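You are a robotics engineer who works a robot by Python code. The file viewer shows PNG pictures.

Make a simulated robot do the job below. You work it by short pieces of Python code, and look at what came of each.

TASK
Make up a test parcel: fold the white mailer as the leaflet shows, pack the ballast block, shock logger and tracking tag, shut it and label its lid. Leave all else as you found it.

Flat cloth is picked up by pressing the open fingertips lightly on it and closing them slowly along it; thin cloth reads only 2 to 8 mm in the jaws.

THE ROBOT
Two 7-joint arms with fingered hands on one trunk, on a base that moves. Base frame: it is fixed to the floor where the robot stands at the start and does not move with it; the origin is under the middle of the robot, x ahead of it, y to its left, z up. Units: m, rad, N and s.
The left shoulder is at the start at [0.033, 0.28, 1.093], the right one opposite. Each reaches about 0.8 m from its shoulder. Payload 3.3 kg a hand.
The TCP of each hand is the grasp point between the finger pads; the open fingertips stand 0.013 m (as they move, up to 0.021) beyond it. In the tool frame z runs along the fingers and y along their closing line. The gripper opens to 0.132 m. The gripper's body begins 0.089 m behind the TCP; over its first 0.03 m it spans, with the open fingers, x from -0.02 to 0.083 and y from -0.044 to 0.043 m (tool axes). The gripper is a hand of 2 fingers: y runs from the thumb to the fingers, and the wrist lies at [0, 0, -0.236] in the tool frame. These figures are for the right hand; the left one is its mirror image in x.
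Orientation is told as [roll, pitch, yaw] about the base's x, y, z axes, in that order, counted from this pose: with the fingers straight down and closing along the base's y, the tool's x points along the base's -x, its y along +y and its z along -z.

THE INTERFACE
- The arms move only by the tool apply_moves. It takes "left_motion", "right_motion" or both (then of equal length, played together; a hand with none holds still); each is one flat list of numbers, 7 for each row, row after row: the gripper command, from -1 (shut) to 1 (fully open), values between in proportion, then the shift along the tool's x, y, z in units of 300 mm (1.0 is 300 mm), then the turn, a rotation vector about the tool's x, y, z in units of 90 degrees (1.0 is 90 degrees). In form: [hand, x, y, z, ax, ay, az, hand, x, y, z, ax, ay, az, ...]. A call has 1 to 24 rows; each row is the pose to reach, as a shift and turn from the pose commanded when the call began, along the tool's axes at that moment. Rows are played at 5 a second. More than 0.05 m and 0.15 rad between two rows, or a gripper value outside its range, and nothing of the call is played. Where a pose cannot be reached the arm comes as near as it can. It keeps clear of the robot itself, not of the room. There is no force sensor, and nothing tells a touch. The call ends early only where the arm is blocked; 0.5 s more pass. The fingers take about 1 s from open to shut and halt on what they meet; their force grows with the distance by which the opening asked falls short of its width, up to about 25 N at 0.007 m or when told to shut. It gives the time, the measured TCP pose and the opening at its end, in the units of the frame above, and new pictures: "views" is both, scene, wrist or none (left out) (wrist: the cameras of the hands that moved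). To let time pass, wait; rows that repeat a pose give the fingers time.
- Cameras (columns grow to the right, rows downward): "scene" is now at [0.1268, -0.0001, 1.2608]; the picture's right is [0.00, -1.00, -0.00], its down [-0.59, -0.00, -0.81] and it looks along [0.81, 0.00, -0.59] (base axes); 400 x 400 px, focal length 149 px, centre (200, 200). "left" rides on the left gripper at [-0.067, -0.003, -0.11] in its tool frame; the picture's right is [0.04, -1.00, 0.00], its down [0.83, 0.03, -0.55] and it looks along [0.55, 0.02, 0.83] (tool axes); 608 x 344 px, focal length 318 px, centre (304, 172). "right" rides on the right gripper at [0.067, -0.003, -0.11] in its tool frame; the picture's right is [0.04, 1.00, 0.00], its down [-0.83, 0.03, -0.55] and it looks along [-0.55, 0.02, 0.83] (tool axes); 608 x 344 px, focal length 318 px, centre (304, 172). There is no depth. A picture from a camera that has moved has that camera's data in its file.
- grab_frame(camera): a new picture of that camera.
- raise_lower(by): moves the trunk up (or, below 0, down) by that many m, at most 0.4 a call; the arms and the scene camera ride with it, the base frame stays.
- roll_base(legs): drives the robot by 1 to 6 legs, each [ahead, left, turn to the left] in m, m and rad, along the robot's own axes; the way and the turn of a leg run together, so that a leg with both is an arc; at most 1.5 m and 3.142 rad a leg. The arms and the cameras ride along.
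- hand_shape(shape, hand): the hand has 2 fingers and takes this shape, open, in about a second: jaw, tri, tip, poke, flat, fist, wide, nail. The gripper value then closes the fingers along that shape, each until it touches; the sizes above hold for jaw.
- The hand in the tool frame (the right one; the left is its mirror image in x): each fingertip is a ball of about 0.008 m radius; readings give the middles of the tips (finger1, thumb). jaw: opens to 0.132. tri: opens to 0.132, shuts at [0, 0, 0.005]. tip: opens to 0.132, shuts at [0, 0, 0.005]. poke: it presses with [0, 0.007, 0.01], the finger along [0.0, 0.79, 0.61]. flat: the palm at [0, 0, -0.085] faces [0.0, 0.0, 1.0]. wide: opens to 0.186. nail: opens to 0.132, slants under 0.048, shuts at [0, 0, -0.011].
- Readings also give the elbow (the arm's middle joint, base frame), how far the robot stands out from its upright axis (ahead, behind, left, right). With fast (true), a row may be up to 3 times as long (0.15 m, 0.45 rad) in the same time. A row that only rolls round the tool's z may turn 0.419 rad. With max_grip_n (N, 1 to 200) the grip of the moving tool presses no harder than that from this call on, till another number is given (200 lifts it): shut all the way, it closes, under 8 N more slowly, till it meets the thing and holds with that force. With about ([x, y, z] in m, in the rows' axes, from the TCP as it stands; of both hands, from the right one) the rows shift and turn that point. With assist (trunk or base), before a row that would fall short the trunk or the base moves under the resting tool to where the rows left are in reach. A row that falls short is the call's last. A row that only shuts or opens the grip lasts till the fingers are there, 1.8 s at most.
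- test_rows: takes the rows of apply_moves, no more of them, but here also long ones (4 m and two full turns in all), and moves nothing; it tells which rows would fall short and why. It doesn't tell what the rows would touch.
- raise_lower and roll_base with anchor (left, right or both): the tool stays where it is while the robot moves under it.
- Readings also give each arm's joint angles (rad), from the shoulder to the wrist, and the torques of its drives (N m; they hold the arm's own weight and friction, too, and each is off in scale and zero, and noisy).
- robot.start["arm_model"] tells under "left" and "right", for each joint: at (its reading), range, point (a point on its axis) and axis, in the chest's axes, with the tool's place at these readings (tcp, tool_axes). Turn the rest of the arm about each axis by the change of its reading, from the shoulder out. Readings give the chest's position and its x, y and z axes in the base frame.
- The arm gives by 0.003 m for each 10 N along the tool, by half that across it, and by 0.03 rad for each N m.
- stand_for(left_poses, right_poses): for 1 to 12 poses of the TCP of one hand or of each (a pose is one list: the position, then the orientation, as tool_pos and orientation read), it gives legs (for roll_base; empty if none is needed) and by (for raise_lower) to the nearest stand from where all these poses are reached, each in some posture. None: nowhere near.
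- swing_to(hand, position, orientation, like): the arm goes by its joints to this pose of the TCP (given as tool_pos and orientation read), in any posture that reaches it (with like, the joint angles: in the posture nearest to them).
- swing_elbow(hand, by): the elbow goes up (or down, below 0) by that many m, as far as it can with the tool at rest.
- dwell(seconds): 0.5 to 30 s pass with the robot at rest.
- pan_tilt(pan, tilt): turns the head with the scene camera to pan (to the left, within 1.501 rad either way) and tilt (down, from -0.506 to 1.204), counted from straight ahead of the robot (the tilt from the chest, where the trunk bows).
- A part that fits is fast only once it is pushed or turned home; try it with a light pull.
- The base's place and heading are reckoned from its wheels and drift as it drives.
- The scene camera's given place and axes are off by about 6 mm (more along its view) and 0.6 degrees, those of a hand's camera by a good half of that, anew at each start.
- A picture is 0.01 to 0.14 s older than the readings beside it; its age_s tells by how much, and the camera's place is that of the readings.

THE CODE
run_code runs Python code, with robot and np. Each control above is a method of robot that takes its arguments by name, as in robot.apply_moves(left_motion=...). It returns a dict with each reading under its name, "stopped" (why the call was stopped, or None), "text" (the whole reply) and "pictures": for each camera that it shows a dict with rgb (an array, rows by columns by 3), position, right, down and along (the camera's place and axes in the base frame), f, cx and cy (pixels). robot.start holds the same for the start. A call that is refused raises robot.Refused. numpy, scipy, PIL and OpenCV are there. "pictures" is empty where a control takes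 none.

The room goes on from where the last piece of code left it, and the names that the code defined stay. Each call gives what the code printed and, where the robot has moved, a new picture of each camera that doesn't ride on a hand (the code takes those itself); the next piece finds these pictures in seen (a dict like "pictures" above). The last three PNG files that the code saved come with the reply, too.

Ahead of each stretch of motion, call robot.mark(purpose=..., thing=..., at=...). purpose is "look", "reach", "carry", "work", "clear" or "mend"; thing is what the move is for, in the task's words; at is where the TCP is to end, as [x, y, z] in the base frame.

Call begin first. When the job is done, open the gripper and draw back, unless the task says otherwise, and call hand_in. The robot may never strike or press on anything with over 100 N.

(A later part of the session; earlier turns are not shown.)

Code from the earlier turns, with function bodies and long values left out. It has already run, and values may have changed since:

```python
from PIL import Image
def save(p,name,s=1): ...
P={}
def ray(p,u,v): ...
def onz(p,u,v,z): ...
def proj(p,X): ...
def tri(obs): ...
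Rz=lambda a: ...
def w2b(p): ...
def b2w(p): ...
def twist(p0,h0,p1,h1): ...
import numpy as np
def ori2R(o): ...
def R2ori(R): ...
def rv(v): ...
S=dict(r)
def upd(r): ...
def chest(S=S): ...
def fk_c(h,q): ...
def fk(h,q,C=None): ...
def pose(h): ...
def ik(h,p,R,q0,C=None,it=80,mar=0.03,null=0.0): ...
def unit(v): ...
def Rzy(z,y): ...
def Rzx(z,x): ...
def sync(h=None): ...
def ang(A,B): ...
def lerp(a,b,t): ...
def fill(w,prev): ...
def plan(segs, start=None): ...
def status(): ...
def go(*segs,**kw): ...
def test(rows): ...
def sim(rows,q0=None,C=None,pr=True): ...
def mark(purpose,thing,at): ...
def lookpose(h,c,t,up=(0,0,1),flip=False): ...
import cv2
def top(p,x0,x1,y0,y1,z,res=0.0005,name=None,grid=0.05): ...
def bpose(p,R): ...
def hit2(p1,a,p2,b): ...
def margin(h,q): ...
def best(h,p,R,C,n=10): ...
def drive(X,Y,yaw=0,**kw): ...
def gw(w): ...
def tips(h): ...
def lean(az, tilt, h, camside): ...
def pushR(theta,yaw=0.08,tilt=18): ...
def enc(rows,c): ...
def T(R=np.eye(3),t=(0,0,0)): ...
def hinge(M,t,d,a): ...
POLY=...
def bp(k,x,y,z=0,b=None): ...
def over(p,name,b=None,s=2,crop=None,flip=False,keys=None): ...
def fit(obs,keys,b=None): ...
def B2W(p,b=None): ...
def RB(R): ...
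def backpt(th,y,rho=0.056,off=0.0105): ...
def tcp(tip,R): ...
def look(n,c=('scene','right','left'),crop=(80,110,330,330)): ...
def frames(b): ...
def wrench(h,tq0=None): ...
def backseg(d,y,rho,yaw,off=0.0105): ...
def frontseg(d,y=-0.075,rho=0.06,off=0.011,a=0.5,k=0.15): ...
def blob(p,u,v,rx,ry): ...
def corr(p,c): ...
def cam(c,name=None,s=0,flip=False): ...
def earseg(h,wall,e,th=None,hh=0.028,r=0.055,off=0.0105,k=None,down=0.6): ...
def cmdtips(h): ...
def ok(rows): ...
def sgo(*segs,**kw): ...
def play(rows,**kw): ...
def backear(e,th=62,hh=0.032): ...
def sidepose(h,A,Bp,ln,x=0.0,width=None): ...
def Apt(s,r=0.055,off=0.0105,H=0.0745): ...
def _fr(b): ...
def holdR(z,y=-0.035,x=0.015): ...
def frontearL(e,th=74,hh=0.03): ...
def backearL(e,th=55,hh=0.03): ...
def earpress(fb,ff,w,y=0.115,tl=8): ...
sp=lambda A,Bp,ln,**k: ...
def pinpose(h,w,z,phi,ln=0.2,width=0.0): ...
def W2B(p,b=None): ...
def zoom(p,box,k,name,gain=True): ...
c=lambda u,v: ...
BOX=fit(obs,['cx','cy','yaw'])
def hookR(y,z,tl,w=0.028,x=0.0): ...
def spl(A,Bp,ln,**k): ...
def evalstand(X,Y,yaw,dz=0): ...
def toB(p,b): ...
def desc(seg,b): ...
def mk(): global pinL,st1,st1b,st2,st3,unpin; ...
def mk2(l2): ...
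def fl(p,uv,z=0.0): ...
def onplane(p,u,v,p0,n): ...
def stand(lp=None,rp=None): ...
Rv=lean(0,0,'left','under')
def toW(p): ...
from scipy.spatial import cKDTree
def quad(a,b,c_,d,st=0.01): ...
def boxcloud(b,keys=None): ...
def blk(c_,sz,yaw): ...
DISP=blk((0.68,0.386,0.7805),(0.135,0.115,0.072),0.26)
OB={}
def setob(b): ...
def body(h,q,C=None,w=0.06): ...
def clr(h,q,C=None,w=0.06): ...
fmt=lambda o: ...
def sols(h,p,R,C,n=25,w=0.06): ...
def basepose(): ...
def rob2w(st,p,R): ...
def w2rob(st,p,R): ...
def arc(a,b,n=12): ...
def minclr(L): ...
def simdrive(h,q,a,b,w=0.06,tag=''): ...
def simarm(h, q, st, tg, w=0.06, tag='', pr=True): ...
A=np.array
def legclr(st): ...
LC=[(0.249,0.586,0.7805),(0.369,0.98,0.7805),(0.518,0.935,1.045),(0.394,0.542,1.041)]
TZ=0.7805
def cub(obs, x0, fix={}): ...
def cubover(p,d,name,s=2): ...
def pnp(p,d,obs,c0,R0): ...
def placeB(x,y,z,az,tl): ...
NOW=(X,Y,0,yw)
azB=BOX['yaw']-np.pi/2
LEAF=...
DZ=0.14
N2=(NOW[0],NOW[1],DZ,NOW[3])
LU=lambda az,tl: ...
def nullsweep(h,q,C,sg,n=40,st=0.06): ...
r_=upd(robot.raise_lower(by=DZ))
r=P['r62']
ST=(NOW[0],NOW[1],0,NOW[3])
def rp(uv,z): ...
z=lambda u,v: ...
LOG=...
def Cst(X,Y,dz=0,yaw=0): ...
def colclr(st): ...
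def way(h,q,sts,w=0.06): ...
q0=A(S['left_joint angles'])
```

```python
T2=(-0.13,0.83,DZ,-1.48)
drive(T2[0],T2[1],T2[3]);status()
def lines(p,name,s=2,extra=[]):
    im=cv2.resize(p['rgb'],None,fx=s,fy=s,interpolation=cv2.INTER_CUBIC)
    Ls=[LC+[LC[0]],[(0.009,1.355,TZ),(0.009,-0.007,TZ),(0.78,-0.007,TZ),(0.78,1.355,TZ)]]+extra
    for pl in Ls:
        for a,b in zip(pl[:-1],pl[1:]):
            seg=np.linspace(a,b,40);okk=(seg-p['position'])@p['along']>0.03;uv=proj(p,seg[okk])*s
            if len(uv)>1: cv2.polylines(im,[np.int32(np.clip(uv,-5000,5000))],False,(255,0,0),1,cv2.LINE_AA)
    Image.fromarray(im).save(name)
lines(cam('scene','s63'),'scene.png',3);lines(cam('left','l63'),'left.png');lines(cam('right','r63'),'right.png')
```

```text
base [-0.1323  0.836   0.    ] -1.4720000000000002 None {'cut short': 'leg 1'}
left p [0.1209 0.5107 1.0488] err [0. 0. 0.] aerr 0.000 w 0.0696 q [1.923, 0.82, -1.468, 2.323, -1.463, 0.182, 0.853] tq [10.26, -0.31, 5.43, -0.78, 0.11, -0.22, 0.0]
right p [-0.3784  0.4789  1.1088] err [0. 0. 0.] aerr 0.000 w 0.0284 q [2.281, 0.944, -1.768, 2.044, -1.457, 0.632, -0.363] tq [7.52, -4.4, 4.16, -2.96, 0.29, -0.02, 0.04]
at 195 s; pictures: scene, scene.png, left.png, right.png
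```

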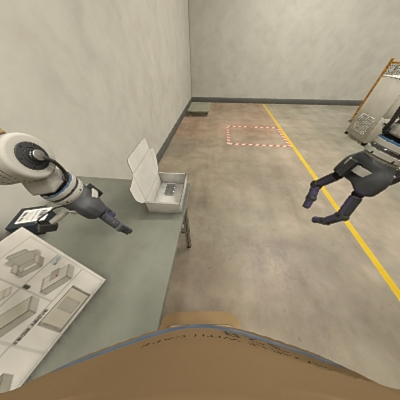

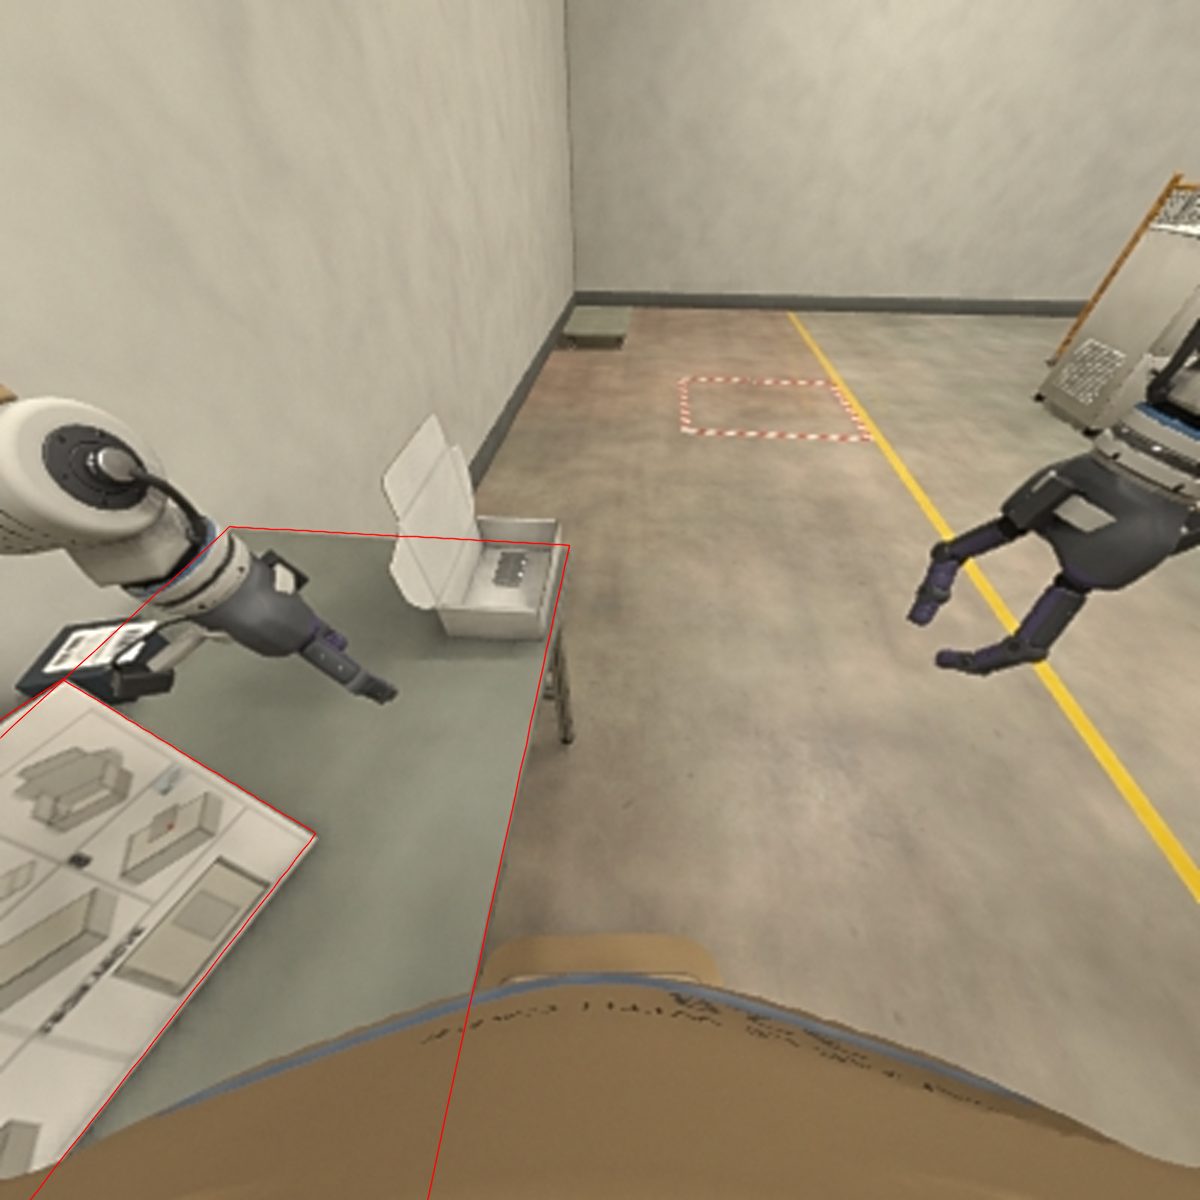

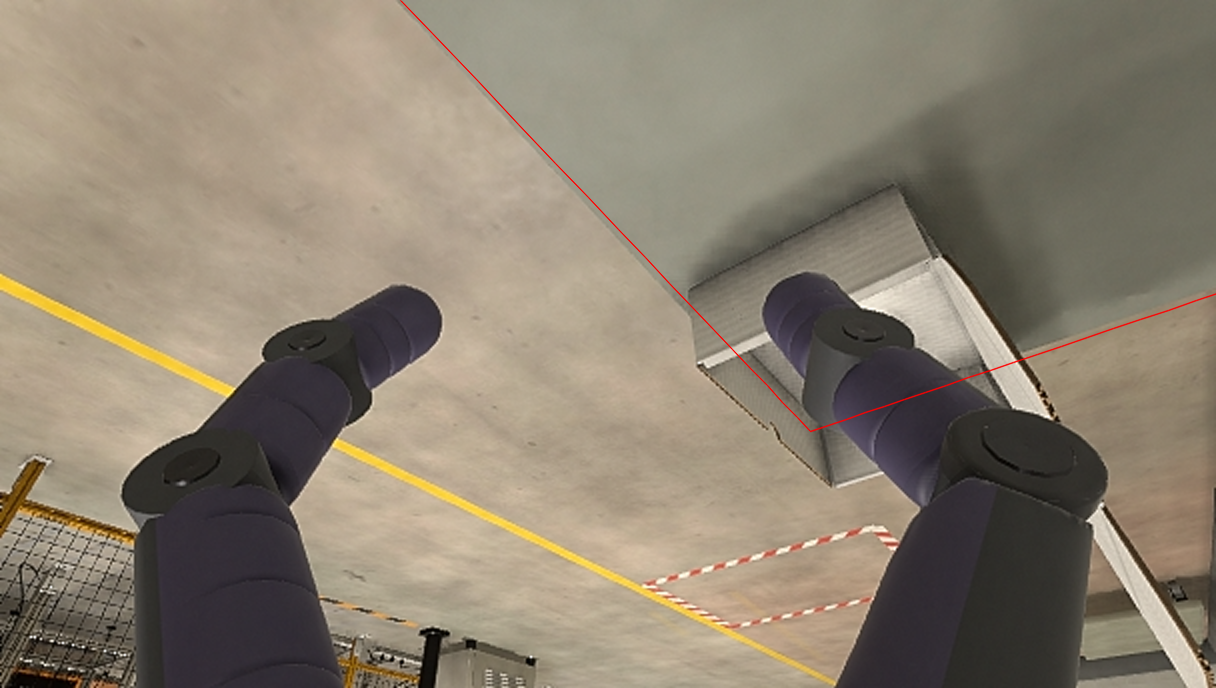

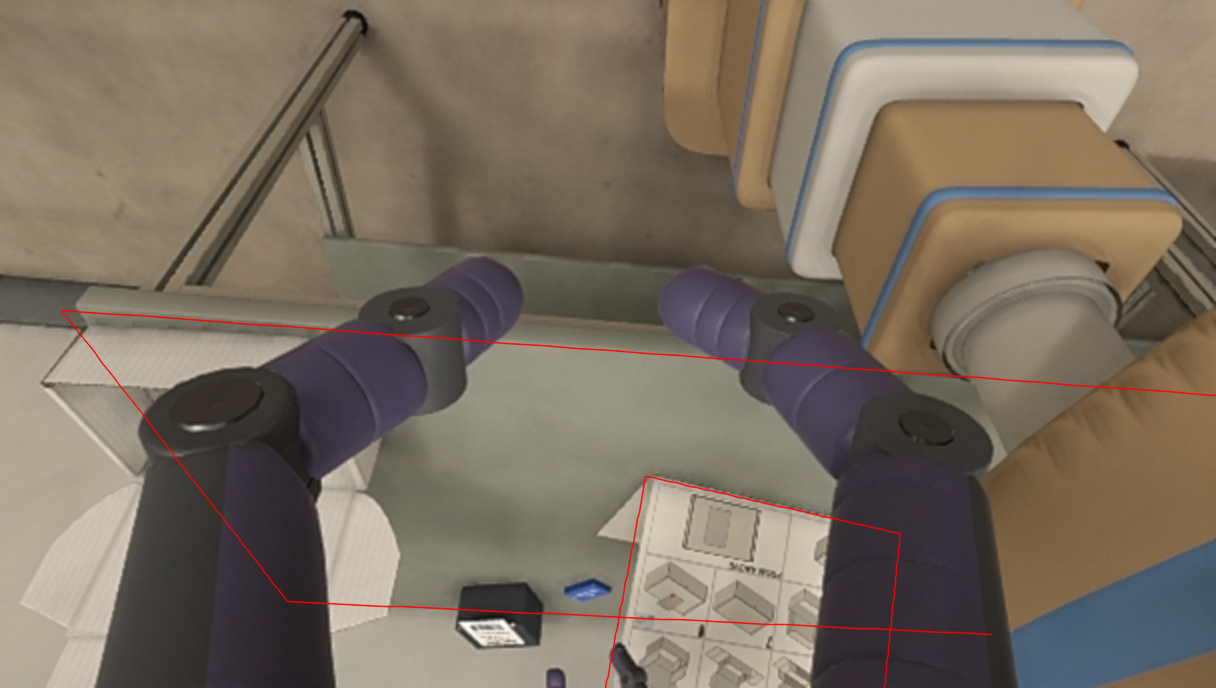

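```python
X,Y,yw=basepose();NOW=(X,Y,DZ,yw)
g=gw(0.066)
sgo(*[dict(left=(A(p),R,g)) for p,R in[([0.25,0.41,1.02],LU(-1.4,0.27)),([0.47,0.385,0.99],LU(-0.9,0.25)),([0.61,0.52,0.96],LU(-0.4,0.25))]])
status();q=A(S['left_joint angles']);print(fmt(clr('left',q)),b2w(S['left_elbow']))
lines(cam('left','l64'),'left.png')
for w_ in[(A([0.655,0.77,0.93]),LU(0.1,0.22)),(A([0.648,0.87,0.86]),LU(0.3,0.15)),(A([0.648,0.872,0.795]),LU(0.3,0.12))]:
    q=simarm('left',q,NOW,[w_],w=0.07,tag='     ')
```

```text
left p [0.6126 0.5199 0.96  ] err [ 2.6 -0.1  0. ] aerr 0.006 w 0.0657 q [1.939, 1.077, -2.285, 0.763, -1.211, 0.23, 0.794] tq [9.77, -4.35, 3.94, -1.26, 0.13, -0.09, 0.07]
right p [-0.3761  0.4787  1.1089] err [ 2.3 -0.2  0.1] aerr 0.001 w 0.0284 q [2.276, 0.946, -1.77, 2.047, -1.454, 0.627, -0.361] tq [7.24, -4.59, 3.92, -3.3, 0.3, -0.03, 0.01]
box 0.398 leaf 0.095 disp 0.115 wall 0.145 table 0.257 [0.41   0.7094 1.2721]
      rows 7 err 0.000 mar 0.03 box 0.420 leaf 0.075 disp 0.127 wall 0.112 table 0.227 q [ 1.54  1.75 -1.57  1.07 -1.4  -0.15  0.89] elb [0.44 0.89 1.24]
      rows 4 err 0.000 mar 0.13 box 0.517 leaf 0.073 disp 0.298 wall 0.110 table 0.160 q [ 1.56  1.87 -1.98  1.02 -1.12  0.1   0.98] elb [0.43 0.93 1.23]
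      rows 2 err 0.000 mar 0.03 box 0.517 leaf 0.041 disp 0.355 wall 0.105 table 0.096 q [ 1.52  1.69 -2.54  0.94 -0.6   0.42  1.32] elb [0.44 0.89 1.21]
at 199 s; pictures: scene, left.png
```

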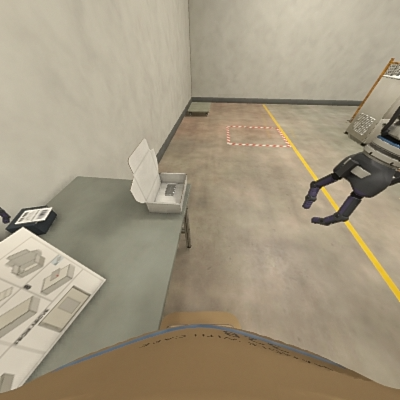

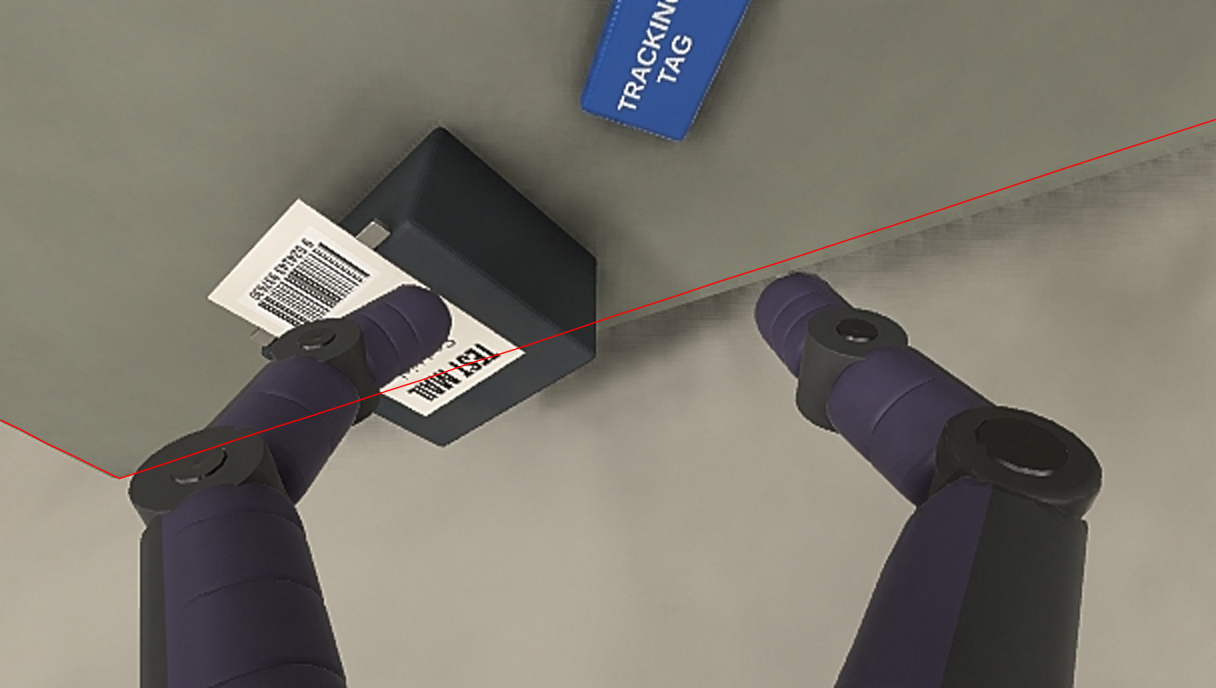

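```python
sgo(dict(left=(A([0.655,0.76,0.935]),LU(0.1,0.24),g)),dict(left=(A([0.648,0.865,0.88]),LU(0.28,0.18),g)))
status();q=A(S['left_joint angles']);print(fmt(clr('left',q)),b2w(S['left_elbow']))
LOG.update(cx=0.648,cy=0.872);l=cam('left','l65');cubover(l,LOG,'left.png');lines(cam('right','r65'),'right.png')
```

```text
left p [0.649  0.8637 0.8792] err [ 1.  -1.3 -0.8] aerr 0.003 w 0.0657 q [1.484, 1.915, -1.833, 1.11, -1.159, 0.04, 0.986] tq [-1.8, 1.93, 5.11, -0.17, -0.08, -0.2, 0.04]
right p [-0.3761  0.4788  1.1089] err [ 2.3 -0.2  0.1] aerr 0.001 w 0.0284 q [2.286, 0.941, -1.787, 2.037, -1.447, 0.63, -0.368] tq [7.27, -4.77, 4.09, -3.15, 0.31, -0.02, 0.05]
box 0.518 leaf 0.072 disp 0.360 wall 0.111 table 0.180 [0.422  0.9401 1.2358]
at 203 s; pictures: scene, left.png, right.png
```

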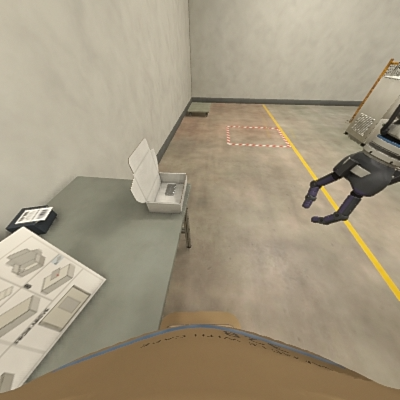

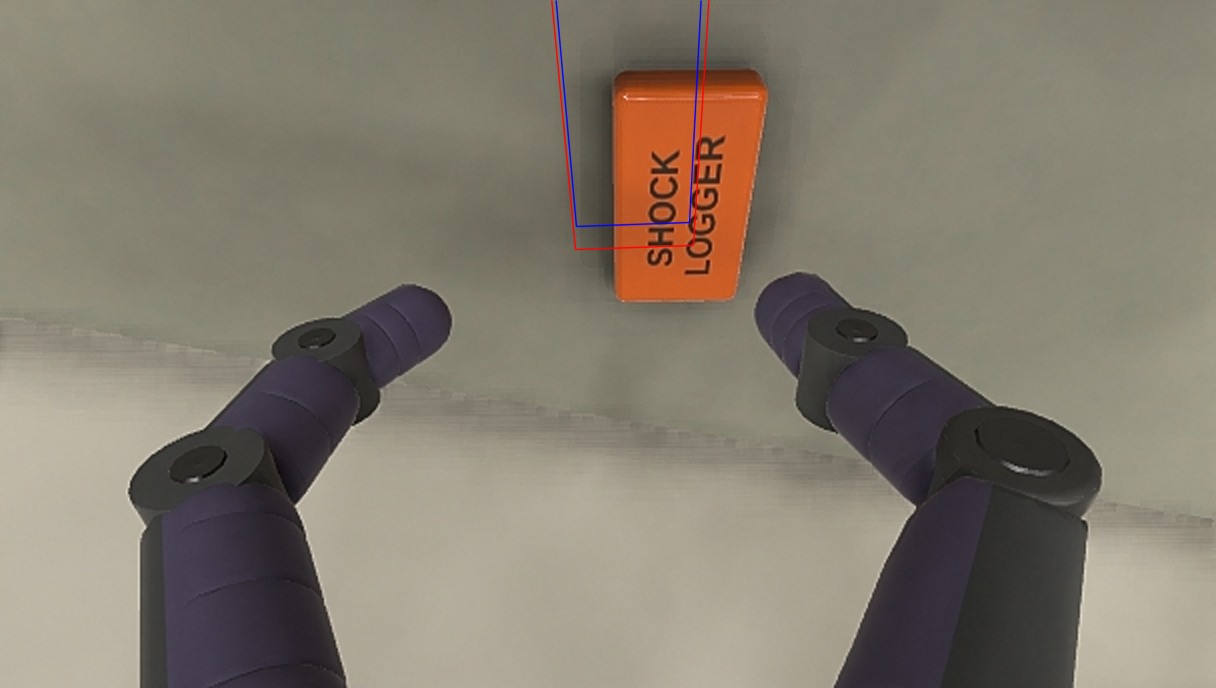

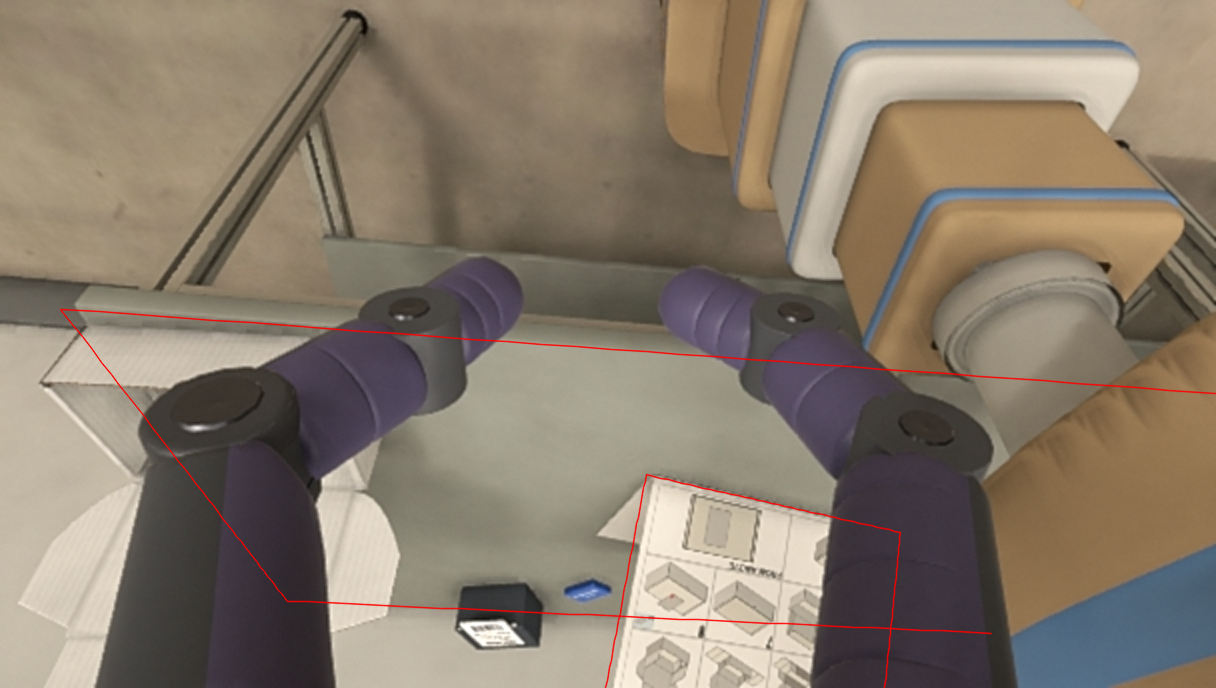

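```python
LOG=cub([(l,2,(-1,-1,1),(612,98)),(l,2,(-1,1,1),(769,96)),(l,2,(1,1,1),(735,302)),(l,2,(1,-1,1),(615,302)),(l,2,(-1,-1,0),(613,70)),(l,2,(-1,1,0),(761,68))],list(LOG.values()))
q0=A(S['left_joint angles'])
for tl in(0.12,0.2,0.28,0.36):
    Rg=LU(LOG['yaw'],tl);pg=tcp([LOG['cx'],LOG['cy'],TZ+0.009],Rg)
    simarm('left',q0,NOW,[(pg+[0,0,0.04],Rg),(pg,Rg)],w=0.065,tag=str(tl))
    print(ok(plan([dict(left=(pg+[0,0,0.04],Rg,0)),dict(left=(pg,Rg,0))])))
```

```text
{'cx': 0.6661, 'cy': 0.8936, 'yaw': 0.2513, 'L': 0.0758, 'W': 0.0445, 'H': 0.0199} [ 0.6 -0.4  0.8 -0.2  0.5 -0.2 -0.5  0.3 -0.2  0.2 -1.3  0.4]
0.12 rows 4 err 0.000 mar 0.03 box 0.517 leaf 0.034 disp 0.367 wall 0.088 table 0.095 q [ 1.09  1.59 -2.54  0.85 -0.16  0.6   1.6 ] elb [0.44 0.87 1.21]
True
0.2 rows 4 err 0.000 mar 0.03 box 0.517 leaf 0.033 disp 0.366 wall 0.096 table 0.094 q [ 1.42  1.7  -2.54  0.97 -0.47  0.37  1.33] elb [0.44 0.9  1.22]
True
0.28 rows 4 err 0.000 mar 0.07 box 0.517 leaf 0.027 disp 0.366 wall 0.096 table 0.086 q [ 1.73  1.85 -2.5   1.04 -0.7   0.08  1.09] elb [0.43 0.93 1.2 ]
True
0.36 rows 4 err 0.000 mar 0.13 box 0.517 leaf 0.016 disp 0.366 wall 0.096 table 0.078 q [ 1.71  1.9  -2.44  1.16 -0.68 -0.08  1.11] elb [0.42 0.94 1.2 ]
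True
at 203 s; pictures: scene
```

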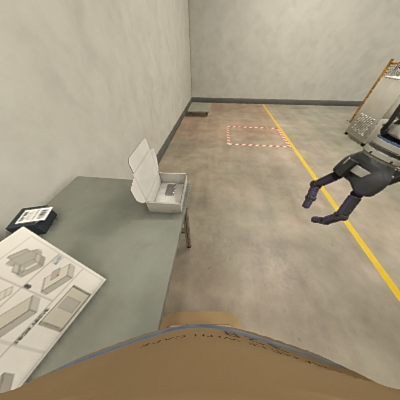

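```python
Rg=LU(LOG['yaw'],0.16);pg=tcp([LOG['cx'],LOG['cy'],TZ+0.0115],Rg)
sgo(dict(left=(pg+[0,0,0.035],Rg,gw(0.068)),v=0.03))
q=A(S['left_joint angles']);o=clr('left',q);print(fmt(o),q)
q2=simarm('left',q,NOW,[(pg,Rg)],w=0.065)
l=cam('left','l66');cubover(l,LOG,'left.png')
```

```text
box 0.518 leaf 0.069 disp 0.380 wall 0.093 table 0.133 [ 1.573  1.803 -2.285  0.873 -0.873  0.318  0.969]
 rows 1 err 0.000 mar 0.03 box 0.517 leaf 0.037 disp 0.375 wall 0.095 table 0.097 q [ 1.31  1.66 -2.54  0.92 -0.38  0.48  1.4 ] elb [0.44 0.89 1.22]
at 204 s; pictures: scene, left.png
```

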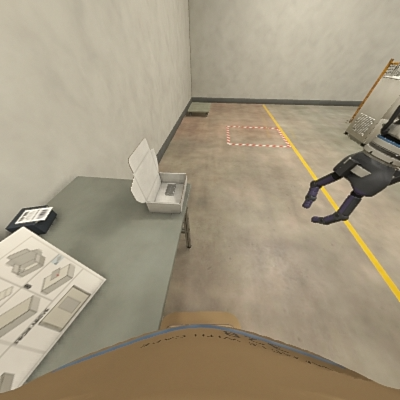

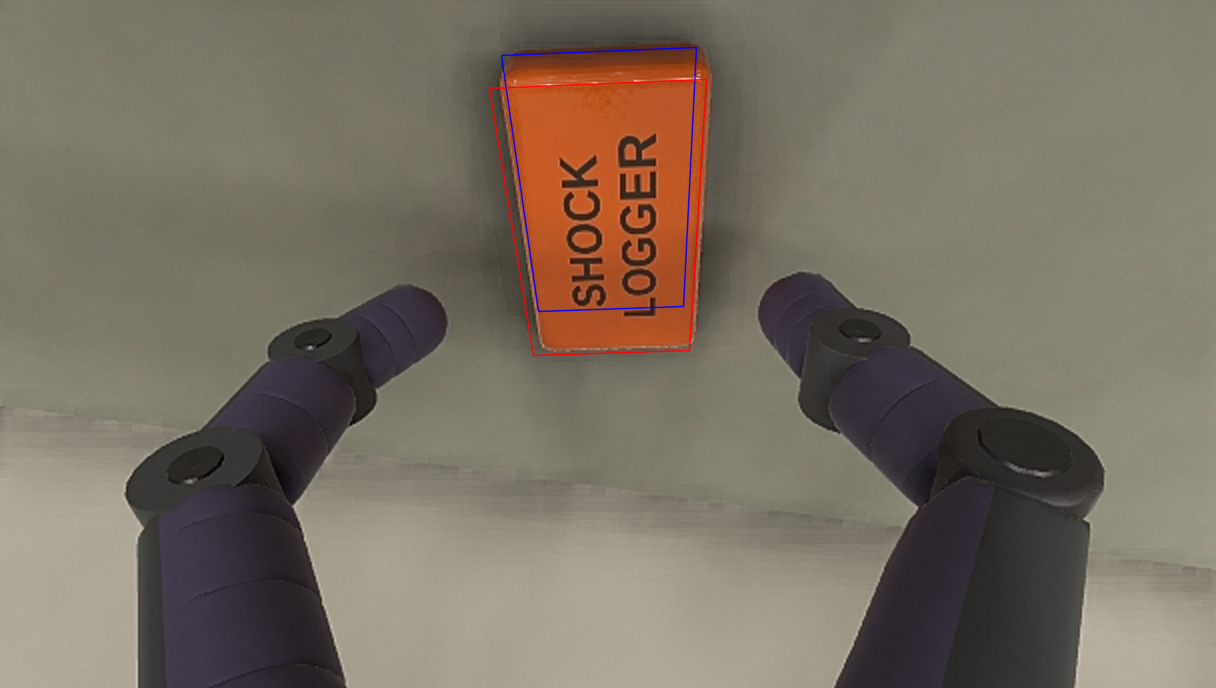

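```python
pg=tcp([LOG['cx']-0.001,LOG['cy']+0.001,TZ+0.0105],Rg)
sgo(dict(left=(pg,Rg,gw(0.066)),v=0.02),dict(left=(pg,Rg,-1)))
q=A(S['left_joint angles']);print(fmt(clr('left',q)),q,S['left_width'],tips('left'))
mark('carry','shock logger',B2W([0,0.045,0.012]))
sgo(dict(left=(pg+[0,0,0.02],Rg,-1),v=0.012),dict(left=(pg+[-0.005,-0.02,0.09],LU(0.22,0.2),-1)))
status();q=A(S['left_joint angles']);print(fmt(clr('left',q)));l=cam('left','l67',2)
for w_ in[(A([0.655,0.76,0.935]),LU(0.1,0.24)),(A([0.61,0.52,0.96]),LU(-0.4,0.25)),(A([0.47,0.385,0.99]),LU(-0.9,0.25)),(A([0.30,0.41,0.98]),LU(-1.3,0.25))]:
    q=simarm('left',q,NOW,[w_],w=0.045,tag='     ')
```

```text
box 0.519 leaf 0.035 disp 0.381 wall 0.096 table 0.096 [ 1.388  1.686 -2.578  0.918 -0.407  0.469  1.367] 0.0397 [[0.6729 0.8675 0.7906]
 [0.659  0.9203 0.7913]]
left p [0.6598 0.8733 0.886 ] err [ 0.4 -1.1  0.1] aerr 0.002 w 0.0397 q [1.143, 1.915, -1.756, 1.148, -0.951, 0.202, 1.042] tq [-1.1, 7.75, 4.47, -1.08, 0.01, -0.25, 0.06]
right p [-0.3757  0.4786  1.1089] err [ 2.7 -0.3  0.1] aerr 0.001 w 0.0284 q [2.281, 0.942, -1.789, 2.042, -1.442, 0.623, -0.365] tq [7.37, -4.3, 4.16, -2.93, 0.28, 0.0, 0.0]
box 0.519 leaf 0.071 disp 0.369 wall 0.103 table 0.187
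      rows 4 err 0.000 mar 0.16 box 0.517 leaf 0.070 disp 0.281 wall 0.107 table 0.195 q [ 1.06  1.75 -1.25  1.15 -1.3  -0.04  1.  ] elb [0.44 0.89 1.26]
      rows 7 err 0.000 mar 0.03 box 0.394 leaf 0.076 disp 0.114 wall 0.122 table 0.234 q [ 1.76  1.04 -1.89  0.56 -1.34  0.05  0.6 ] elb [0.4  0.7  1.26]
      rows 5 err 0.000 mar 0.08 box 0.231 leaf 0.056 disp 0.113 wall 0.173 table 0.260 q [ 1.79  0.75 -1.85  0.67 -1.38  0.09  0.49] elb [0.35 0.63 1.27]
      rows 5 err 0.000 mar 0.03 box 0.107 leaf 0.063 disp 0.183 wall 0.299 table 0.275 q [ 1.77  0.88 -1.69  1.6  -1.44 -0.07  0.89] elb [0.38 0.66 1.27]
at 207 s; pictures: scene, left.png
```

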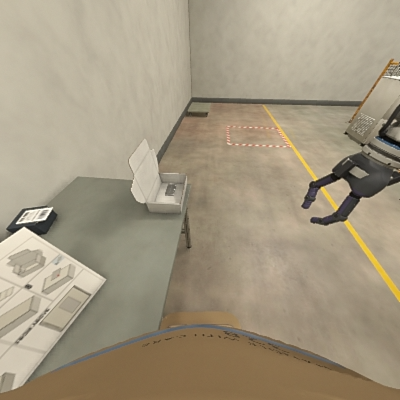

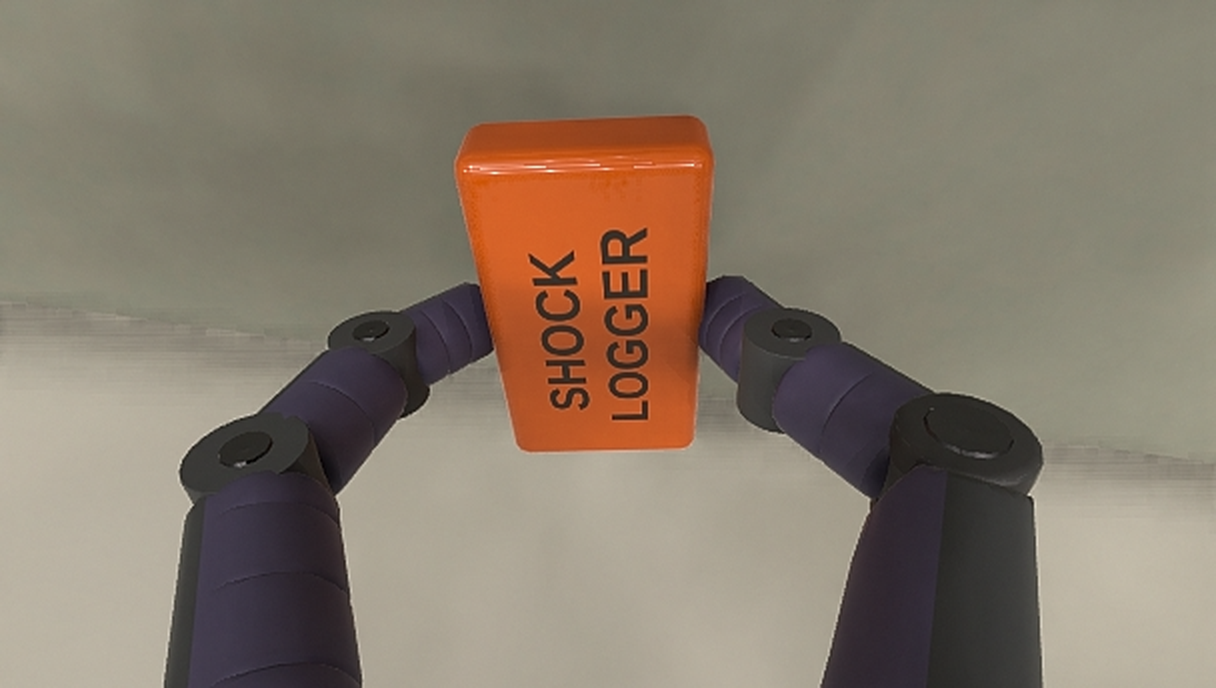

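```python
l64=P['l64'];l59=P['l59']
zoom(l59,(270,200,340,240),14,'z1.png');zoom(P['r63'],(275,283,315,307),24,'z2.png')
q0=A(S['left_joint angles']);TL=0.16
back=[(A([0.655,0.76,0.935]),LU(0.1,0.24)),(A([0.61,0.53,0.955]),LU(-0.4,0.25)),(A([0.47,0.39,0.97]),LU(-0.9,0.25)),(A([0.28,0.42,0.96]),LU(-1.3,0.22))]
for hp in[(0.12,0.50,0.93),(0.16,0.46,0.93)]:
  q=simarm('left',q0,NOW,back+[(A(hp),LU(-1.6,0.2))],w=0.045,tag='back')
  for Pl2 in[(-0.20,0.50,DZ,-0.9),(-0.18,0.52,DZ,-1.1),(-0.16,0.56,DZ,-1.3),(-0.22,0.44,DZ,-0.8)]:
    print('  ',Pl2,fmt(way('left',q,[NOW,Pl2],w=0.045)),np.round(fk('left',q,Cst(*Pl2))[0],2))
    simarm('left',q,Pl2,[placeB(-0.004,0.075,0.115,azB+0.1,TL),placeB(0.0,0.045,0.07,azB,TL),placeB(0.0,0.045,0.012,azB,TL)],w=0.06,tag='      in')
```

```text
back rows 25 err 0.000 mar 0.03 box 0.103 leaf 0.047 disp 0.109 wall 0.107 table 0.195 q [ 1.67  0.6  -1.7   2.15 -1.44 -0.18  1.42] elb [0.32 0.6  1.25]
   (-0.2, 0.5, 0.14, -0.9) box 0.029 leaf 0.164 disp 0.379 wall 0.405 table 0.229 leg 0.130 col 0.033 [0.19 0.35 0.93]
      in rows 9 err 0.000 mar 0.05 box -0.005 leaf 0.174 disp 0.394 wall 0.430 table 0.101 q [ 1.41 -0.11 -1.93  0.99 -1.05 -0.04  0.49] elb [0.16 0.4  1.18]
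   (-0.18, 0.52, 0.14, -1.1) box 0.007 leaf 0.164 disp 0.401 wall 0.397 table 0.229 leg 0.130 col 0.033 [0.18 0.3  0.93]
      in rows 8 err 0.000 mar 0.05 box -0.008 leaf 0.187 disp 0.418 wall 0.414 table 0.101 q [ 1.41  0.11 -1.88  1.25 -1.08 -0.17  0.7 ] elb [0.22 0.37 1.18]
   (-0.16, 0.56, 0.14, -1.3) box -0.009 leaf 0.164 disp 0.428 wall 0.399 table 0.229 leg 0.130 col 0.033 [0.15 0.27 0.93]
      in rows 7 err 0.000 mar 0.05 box 0.001 leaf 0.202 disp 0.430 wall 0.417 table 0.101 q [ 1.41  0.26 -1.86  1.35 -1.1  -0.22  0.83] elb [0.24 0.35 1.18]
   (-0.22, 0.44, 0.14, -0.8) box 0.022 leaf 0.164 disp 0.391 wall 0.405 table 0.229 leg 0.130 col 0.033 [0.19 0.33 0.93]
      in rows 8 err 0.000 mar 0.06 box -0.007 leaf 0.187 disp 0.408 wall 0.455 table 0.101 q [ 1.41 -0.   -1.9   1.22 -1.07 -0.13  0.48] elb [0.18 0.4  1.18]
back rows 24 err 0.000 mar 0.03 box 0.103 leaf 0.047 disp 0.109 wall 0.107 table 0.195 q [ 1.64  0.69 -1.67  1.95 -1.41 -0.16  1.12] elb [0.34 0.62 1.25]
   (-0.2, 0.5, 0.14, -0.9) box 0.008 leaf 0.150 disp 0.329 wall 0.384 table 0.229 leg 0.130 col 0.033 [0.25 0.34 0.93]
      in rows 10 err 0.000 mar 0.06 box -0.009 leaf 0.163 disp 0.349 wall 0.418 table 0.101 q [ 1.4  -0.1  -1.9   0.98 -1.07 -0.06  0.47] elb [0.16 0.4  1.17]
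   (-0.18, 0.52, 0.14, -1.1) box -0.008 leaf 0.150 disp 0.359 wall 0.384 table 0.229 leg 0.130 col 0.033 [0.23 0.28 0.93]
      in rows 8 err 0.000 mar 0.06 box -0.010 leaf 0.172 disp 0.386 wall 0.402 table 0.101 q [ 1.4   0.12 -1.85  1.25 -1.11 -0.19  0.68] elb [0.22 0.37 1.17]
   (-0.16, 0.56, 0.14, -1.3) box -0.013 leaf 0.150 disp 0.394 wall 0.381 table 0.229 leg 0.130 col 0.033 [0.19 0.24 0.93]
      in rows 7 err 0.000 mar 0.06 box -0.011 leaf 0.191 disp 0.422 wall 0.404 table 0.101 q [ 1.39  0.27 -1.82  1.34 -1.12 -0.23  0.81] elb [0.24 0.35 1.17]
   (-0.22, 0.44, 0.14, -0.8) box -0.005 leaf 0.150 disp 0.340 wall 0.384 table 0.229 leg 0.130 col 0.033 [0.24 0.33 0.93]
      in rows 9 err 0.000 mar 0.06 box -0.009 leaf 0.175 disp 0.363 wall 0.444 table 0.101 q [ 1.4   0.   -1.87  1.21 -1.08 -0.15  0.46] elb [0.18 0.4  1.17]
at 207 s; pictures: z1.png, z2.png
```

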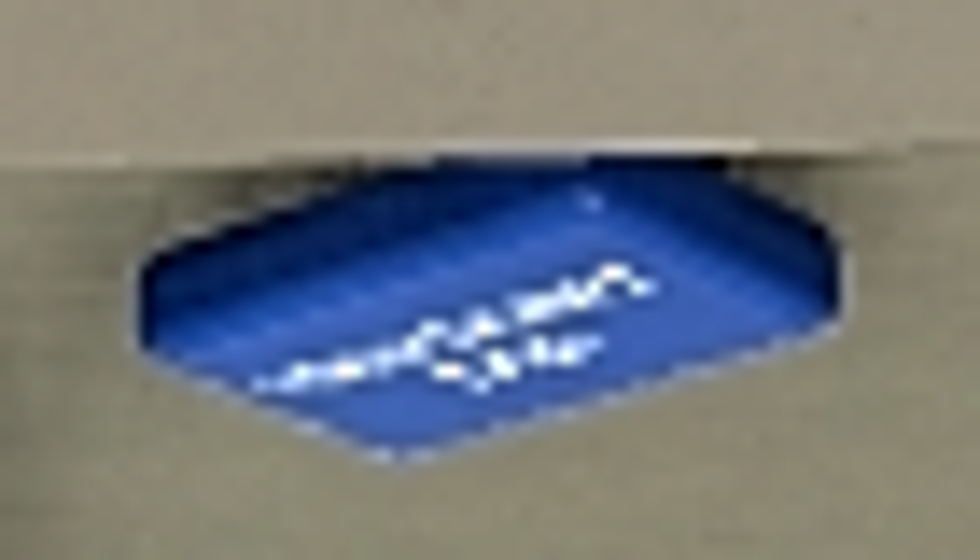

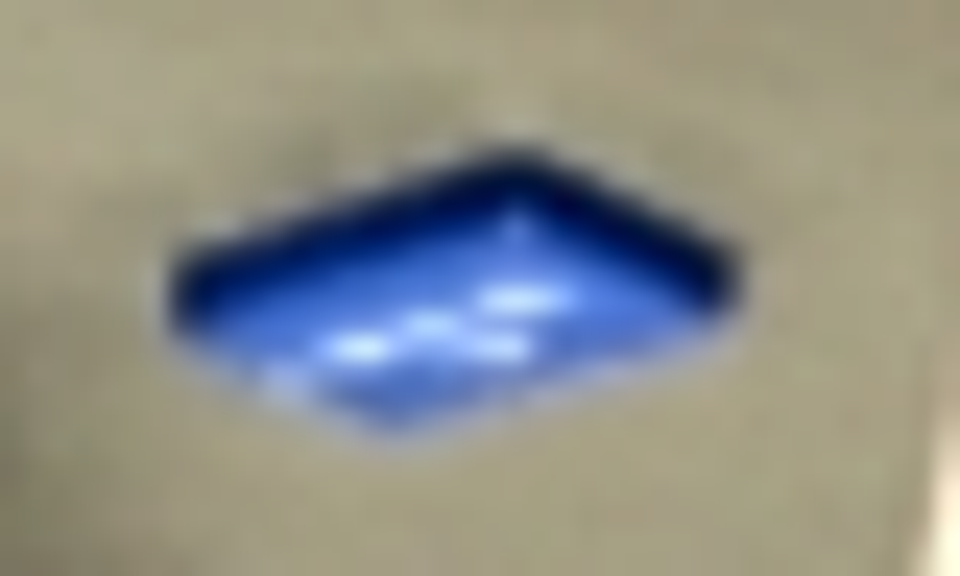

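```python
z=lambda u,v:(270+u/14,200+v/14)
TAG=cub([(l64,2,(1,-1,1),(581,109)),(l64,2,(1,1,1),(683,143)),(l59,1,(1,-1,1),z(135,348)),(l59,1,(1,1,1),z(395,468)),(l59,1,(-1,1,1),z(848,320)),(l59,1,(-1,-1,1),z(590,198)),(l59,1,(1,-1,0),z(135,262)),(l59,1,(-1,1,0),z(845,235))],[0.625,0.53,-0.7,0.07,0.045,0.012])
for Pl2 in[(-0.20,0.50,DZ,-0.9),(-0.22,0.46,DZ,-0.8),(-0.24,0.42,DZ,-0.65),(-0.19,0.50,DZ,-1.05)]:
  for e_ in[(0.095,0.30,0.92),(0.10,0.38,0.92)]:
    hp,hR=rob2w(NOW,*w2rob(Pl2,A(e_),LU(-1.3,0.2)))
    q=simarm('left',q0,NOW,back+[(hp,hR)],w=0.045,tag='back '+str(np.round(hp,2)))
    print('  ',Pl2,fmt(way('left',q,[NOW,Pl2],w=0.045)))
    simarm('left',q,Pl2,[placeB(-0.006,0.075,0.115,azB+0.1,TL),placeB(0.0,0.045,0.07,azB,TL),placeB(0.0,0.045,0.012,azB,TL)],w=0.06,tag='      in')
```

```text
{'cx': 0.6397, 'cy': 0.5333, 'yaw': -0.771, 'L': 0.0665, 'W': 0.049, 'H': 0.0115} [-0.8  0.8 -0.3  0.4  0.8 -0.3  1.1 -1.  -0.1  0.3  0.3 -0.1  0.9 -0.7 -0.2 -0.2]
back [0.01 0.51 0.92] rows 28 err 0.000 mar 0.03 box 0.103 leaf 0.047 disp 0.109 wall 0.107 table 0.195 q [ 1.62  0.25 -1.67  2.04 -1.43 -0.21  1.38] elb [0.22 0.56 1.24]
   (-0.2, 0.5, 0.14, -0.9) box 0.044 leaf 0.202 disp 0.465 wall 0.471 table 0.219 leg 0.130 col 0.033
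      in rows 7 err 0.000 mar 0.07 box 0.004 leaf 0.209 disp 0.469 wall 0.481 table 0.101 q [ 1.41 -0.1  -1.91  0.98 -1.06 -0.05  0.47] elb [0.16 0.4  1.17]
back [0.05 0.57 0.92] rows 27 err 0.000 mar 0.03 box 0.103 leaf 0.047 disp 0.109 wall 0.107 table 0.195 q [ 1.67  0.38 -1.74  2.42 -1.44 -0.25  1.63] elb [0.26 0.57 1.25]
   (-0.2, 0.5, 0.14, -0.9) box 0.091 leaf 0.190 disp 0.459 wall 0.447 table 0.219 leg 0.130 col 0.033
      in rows 9 err 0.000 mar 0.05 box 0.004 leaf 0.191 disp 0.457 wall 0.453 table 0.101 q [ 1.42 -0.11 -1.94  0.99 -1.04 -0.03  0.49] elb [0.16 0.4  1.18]
back [0.01 0.51 0.92] rows 28 err 0.000 mar 0.03 box 0.103 leaf 0.047 disp 0.109 wall 0.107 table 0.195 q [ 1.61  0.3  -1.66  2.09 -1.43 -0.21  1.28] elb [0.24 0.56 1.24]
   (-0.22, 0.46, 0.14, -0.8) box 0.044 leaf 0.194 disp 0.471 wall 0.481 table 0.219 leg 0.130 col 0.033
      in rows 7 err 0.000 mar 0.07 box 0.004 leaf 0.209 disp 0.475 wall 0.492 table 0.101 q [ 1.4  -0.07 -1.88  1.06 -1.07 -0.09  0.41] elb [0.16 0.4  1.17]
back [0.07 0.57 0.92] rows 27 err 0.000 mar 0.03 box 0.103 leaf 0.047 disp 0.109 wall 0.107 table 0.195 q [ 1.64  0.47 -1.71  2.45 -1.44 -0.26  1.47] elb [0.28 0.58 1.25]
   (-0.22, 0.46, 0.14, -0.8) box 0.091 leaf 0.177 disp 0.459 wall 0.437 table 0.219 leg 0.130 col 0.033
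      in rows 9 err 0.000 mar 0.05 box 0.004 leaf 0.187 disp 0.457 wall 0.464 table 0.101 q [ 1.41 -0.08 -1.9   1.07 -1.06 -0.07  0.42] elb [0.16 0.4  1.17]
back [0.01 0.51 0.92] rows 28 err 0.000 mar 0.03 box 0.103 leaf 0.047 disp 0.109 wall 0.107 table 0.195 q [ 1.61  0.31 -1.66  2.05 -1.39 -0.2   1.08] elb [0.24 0.56 1.24]
   (-0.24, 0.42, 0.14, -0.65) box 0.044 leaf 0.193 disp 0.474 wall 0.482 table 0.219 leg 0.130 col 0.033
      in rows 7 err 0.000 mar 0.10 box 0.004 leaf 0.220 disp 0.475 wall 0.518 table 0.101 q [ 1.4  -0.13 -1.9   1.02 -1.06 -0.05  0.28] elb [0.13 0.41 1.17]
back [0.07 0.56 0.92] rows 27 err 0.000 mar 0.03 box 0.103 leaf 0.047 disp 0.109 wall 0.107 table 0.195 q [ 1.61  0.53 -1.67  2.38 -1.42 -0.23  1.18] elb [0.3  0.59 1.24]
   (-0.24, 0.42, 0.14, -0.65) box 0.091 leaf 0.164 disp 0.457 wall 0.422 table 0.219 leg 0.130 col 0.033
      in rows 9 err 0.000 mar 0.06 box 0.004 leaf 0.196 disp 0.457 wall 0.493 table 0.101 q [ 1.39 -0.13 -1.89  1.01 -1.07 -0.05  0.27] elb [0.13 0.41 1.17]
back [0.05 0.54 0.92] rows 27 err 0.000 mar 0.03 box 0.103 leaf 0.047 disp 0.109 wall 0.107 table 0.195 q [ 1.66  0.34 -1.73  2.24 -1.44 -0.22  1.64] elb [0.25 0.57 1.25]
   (-0.19, 0.5, 0.14, -1.05) box 0.044 leaf 0.197 disp 0.460 wall 0.452 table 0.219 leg 0.130 col 0.033
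      in rows 7 err 0.000 mar 0.07 box 0.004 leaf 0.219 disp 0.448 wall 0.457 table 0.101 q [ 1.42  0.12 -1.9   1.3  -1.07 -0.17  0.69] elb [0.21 0.37 1.18]
back [0.08 0.61 0.92] rows 27 err 0.021 mar 0.03 box 0.103 leaf 0.047 disp 0.109 wall 0.107 table 0.195 q [ 1.68  0.41 -1.79  2.48 -1.44 -0.23  1.81] elb [0.27 0.57 1.26]
   (-0.19, 0.5, 0.14, -1.05) box 0.076 leaf 0.178 disp 0.454 wall 0.439 table 0.214 leg 0.130 col 0.033
      in rows 9 err 0.000 mar 0.05 box 0.004 leaf 0.209 disp 0.450 wall 0.441 table 0.101 q [ 1.43  0.11 -1.92  1.3  -1.06 -0.16  0.7 ] elb [0.21 0.37 1.18]
at 207 s; pictures: none, as the robot has not moved
```

```python
def setob(b):
    OB['box']=cKDTree(boxcloud(b,[k for k in POLY if k!='base']));OB['leaf']=cKDTree(LEAF);OB['disp']=cKDTree(DISP)
setob(BOX)
Pl2=(-0.205,0.48,DZ,-0.95)
hp,hR=rob2w(NOW,*w2rob(Pl2,A([0.10,0.33,0.92]),LU(-1.3,0.2)))
q=simarm('left',q0,NOW,back+[(hp,hR)],w=0.045,tag='back');print(fmt(way('left',q,[NOW,Pl2],w=0.045)))
simarm('left',q,Pl2,[placeB(-0.006,0.075,0.115,azB+0.1,TL),placeB(0.0,0.045,0.07,azB,TL),placeB(0.0,0.045,0.012,azB,TL)],w=0.06,tag='in')
sgo(*[dict(left=(p,R,-1)) for p,R in back[:2]])
q=A(S['left_joint angles']);print(fmt(clr('left',q)))
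sgo(*[dict(left=(p,R,-1)) for p,R in back[2:]+[(hp,hR)]])
q=A(S['left_joint angles']);o=way('left',q,[NOW,Pl2],w=0.045);print(fmt(o));status()
if o['box']>0.03:
    drive(Pl2[0],Pl2[1],Pl2[3]);look(68,('scene','left'),crop=(20,120,270,340))
```

```text
back rows 27 err 0.000 mar 0.03 box 0.103 leaf 0.047 disp 0.109 wall 0.107 table 0.195 q [ 1.66  0.4  -1.73  2.34 -1.44 -0.24  1.58] elb [0.26 0.57 1.25]
box 0.053 leaf 0.188 disp 0.457 wall 0.449 table 0.219 leg 0.130 col 0.033
in rows 8 err 0.000 mar 0.06 box 0.021 leaf 0.203 disp 0.458 wall 0.456 table 0.101 q [ 1.42  0.06 -1.89  1.24 -1.07 -0.15  0.59] elb [0.2  0.39 1.18]
box 0.403 leaf 0.094 disp 0.116 wall 0.144 table 0.253
box 0.055 leaf 0.201 disp 0.464 wall 0.461 table 0.217 leg 0.130 col 0.033
left p [0.0556 0.5503 0.9186] err [-1.7 -3.6 -1.4] aerr 0.005 w 0.0397 q [1.838, 0.354, -1.96, 2.361, -1.203, -0.248, 1.604] tq [11.29, 1.22, 5.0, 0.9, -0.18, -0.22, 0.0]
right p [-0.3789  0.479   1.1089] err [-0.4  0.1  0.1] aerr 0.000 w 0.0284 q [2.292, 0.944, -1.787, 2.049, -1.443, 0.63, -0.36] tq [7.17, -4.38, 3.91, -3.07, 0.3, -0.02, 0.04]
base [-0.2025  0.4785  0.    ] -0.9430000000000001 None {}
at 218 s; pictures: scene, scene.png, left.png
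```

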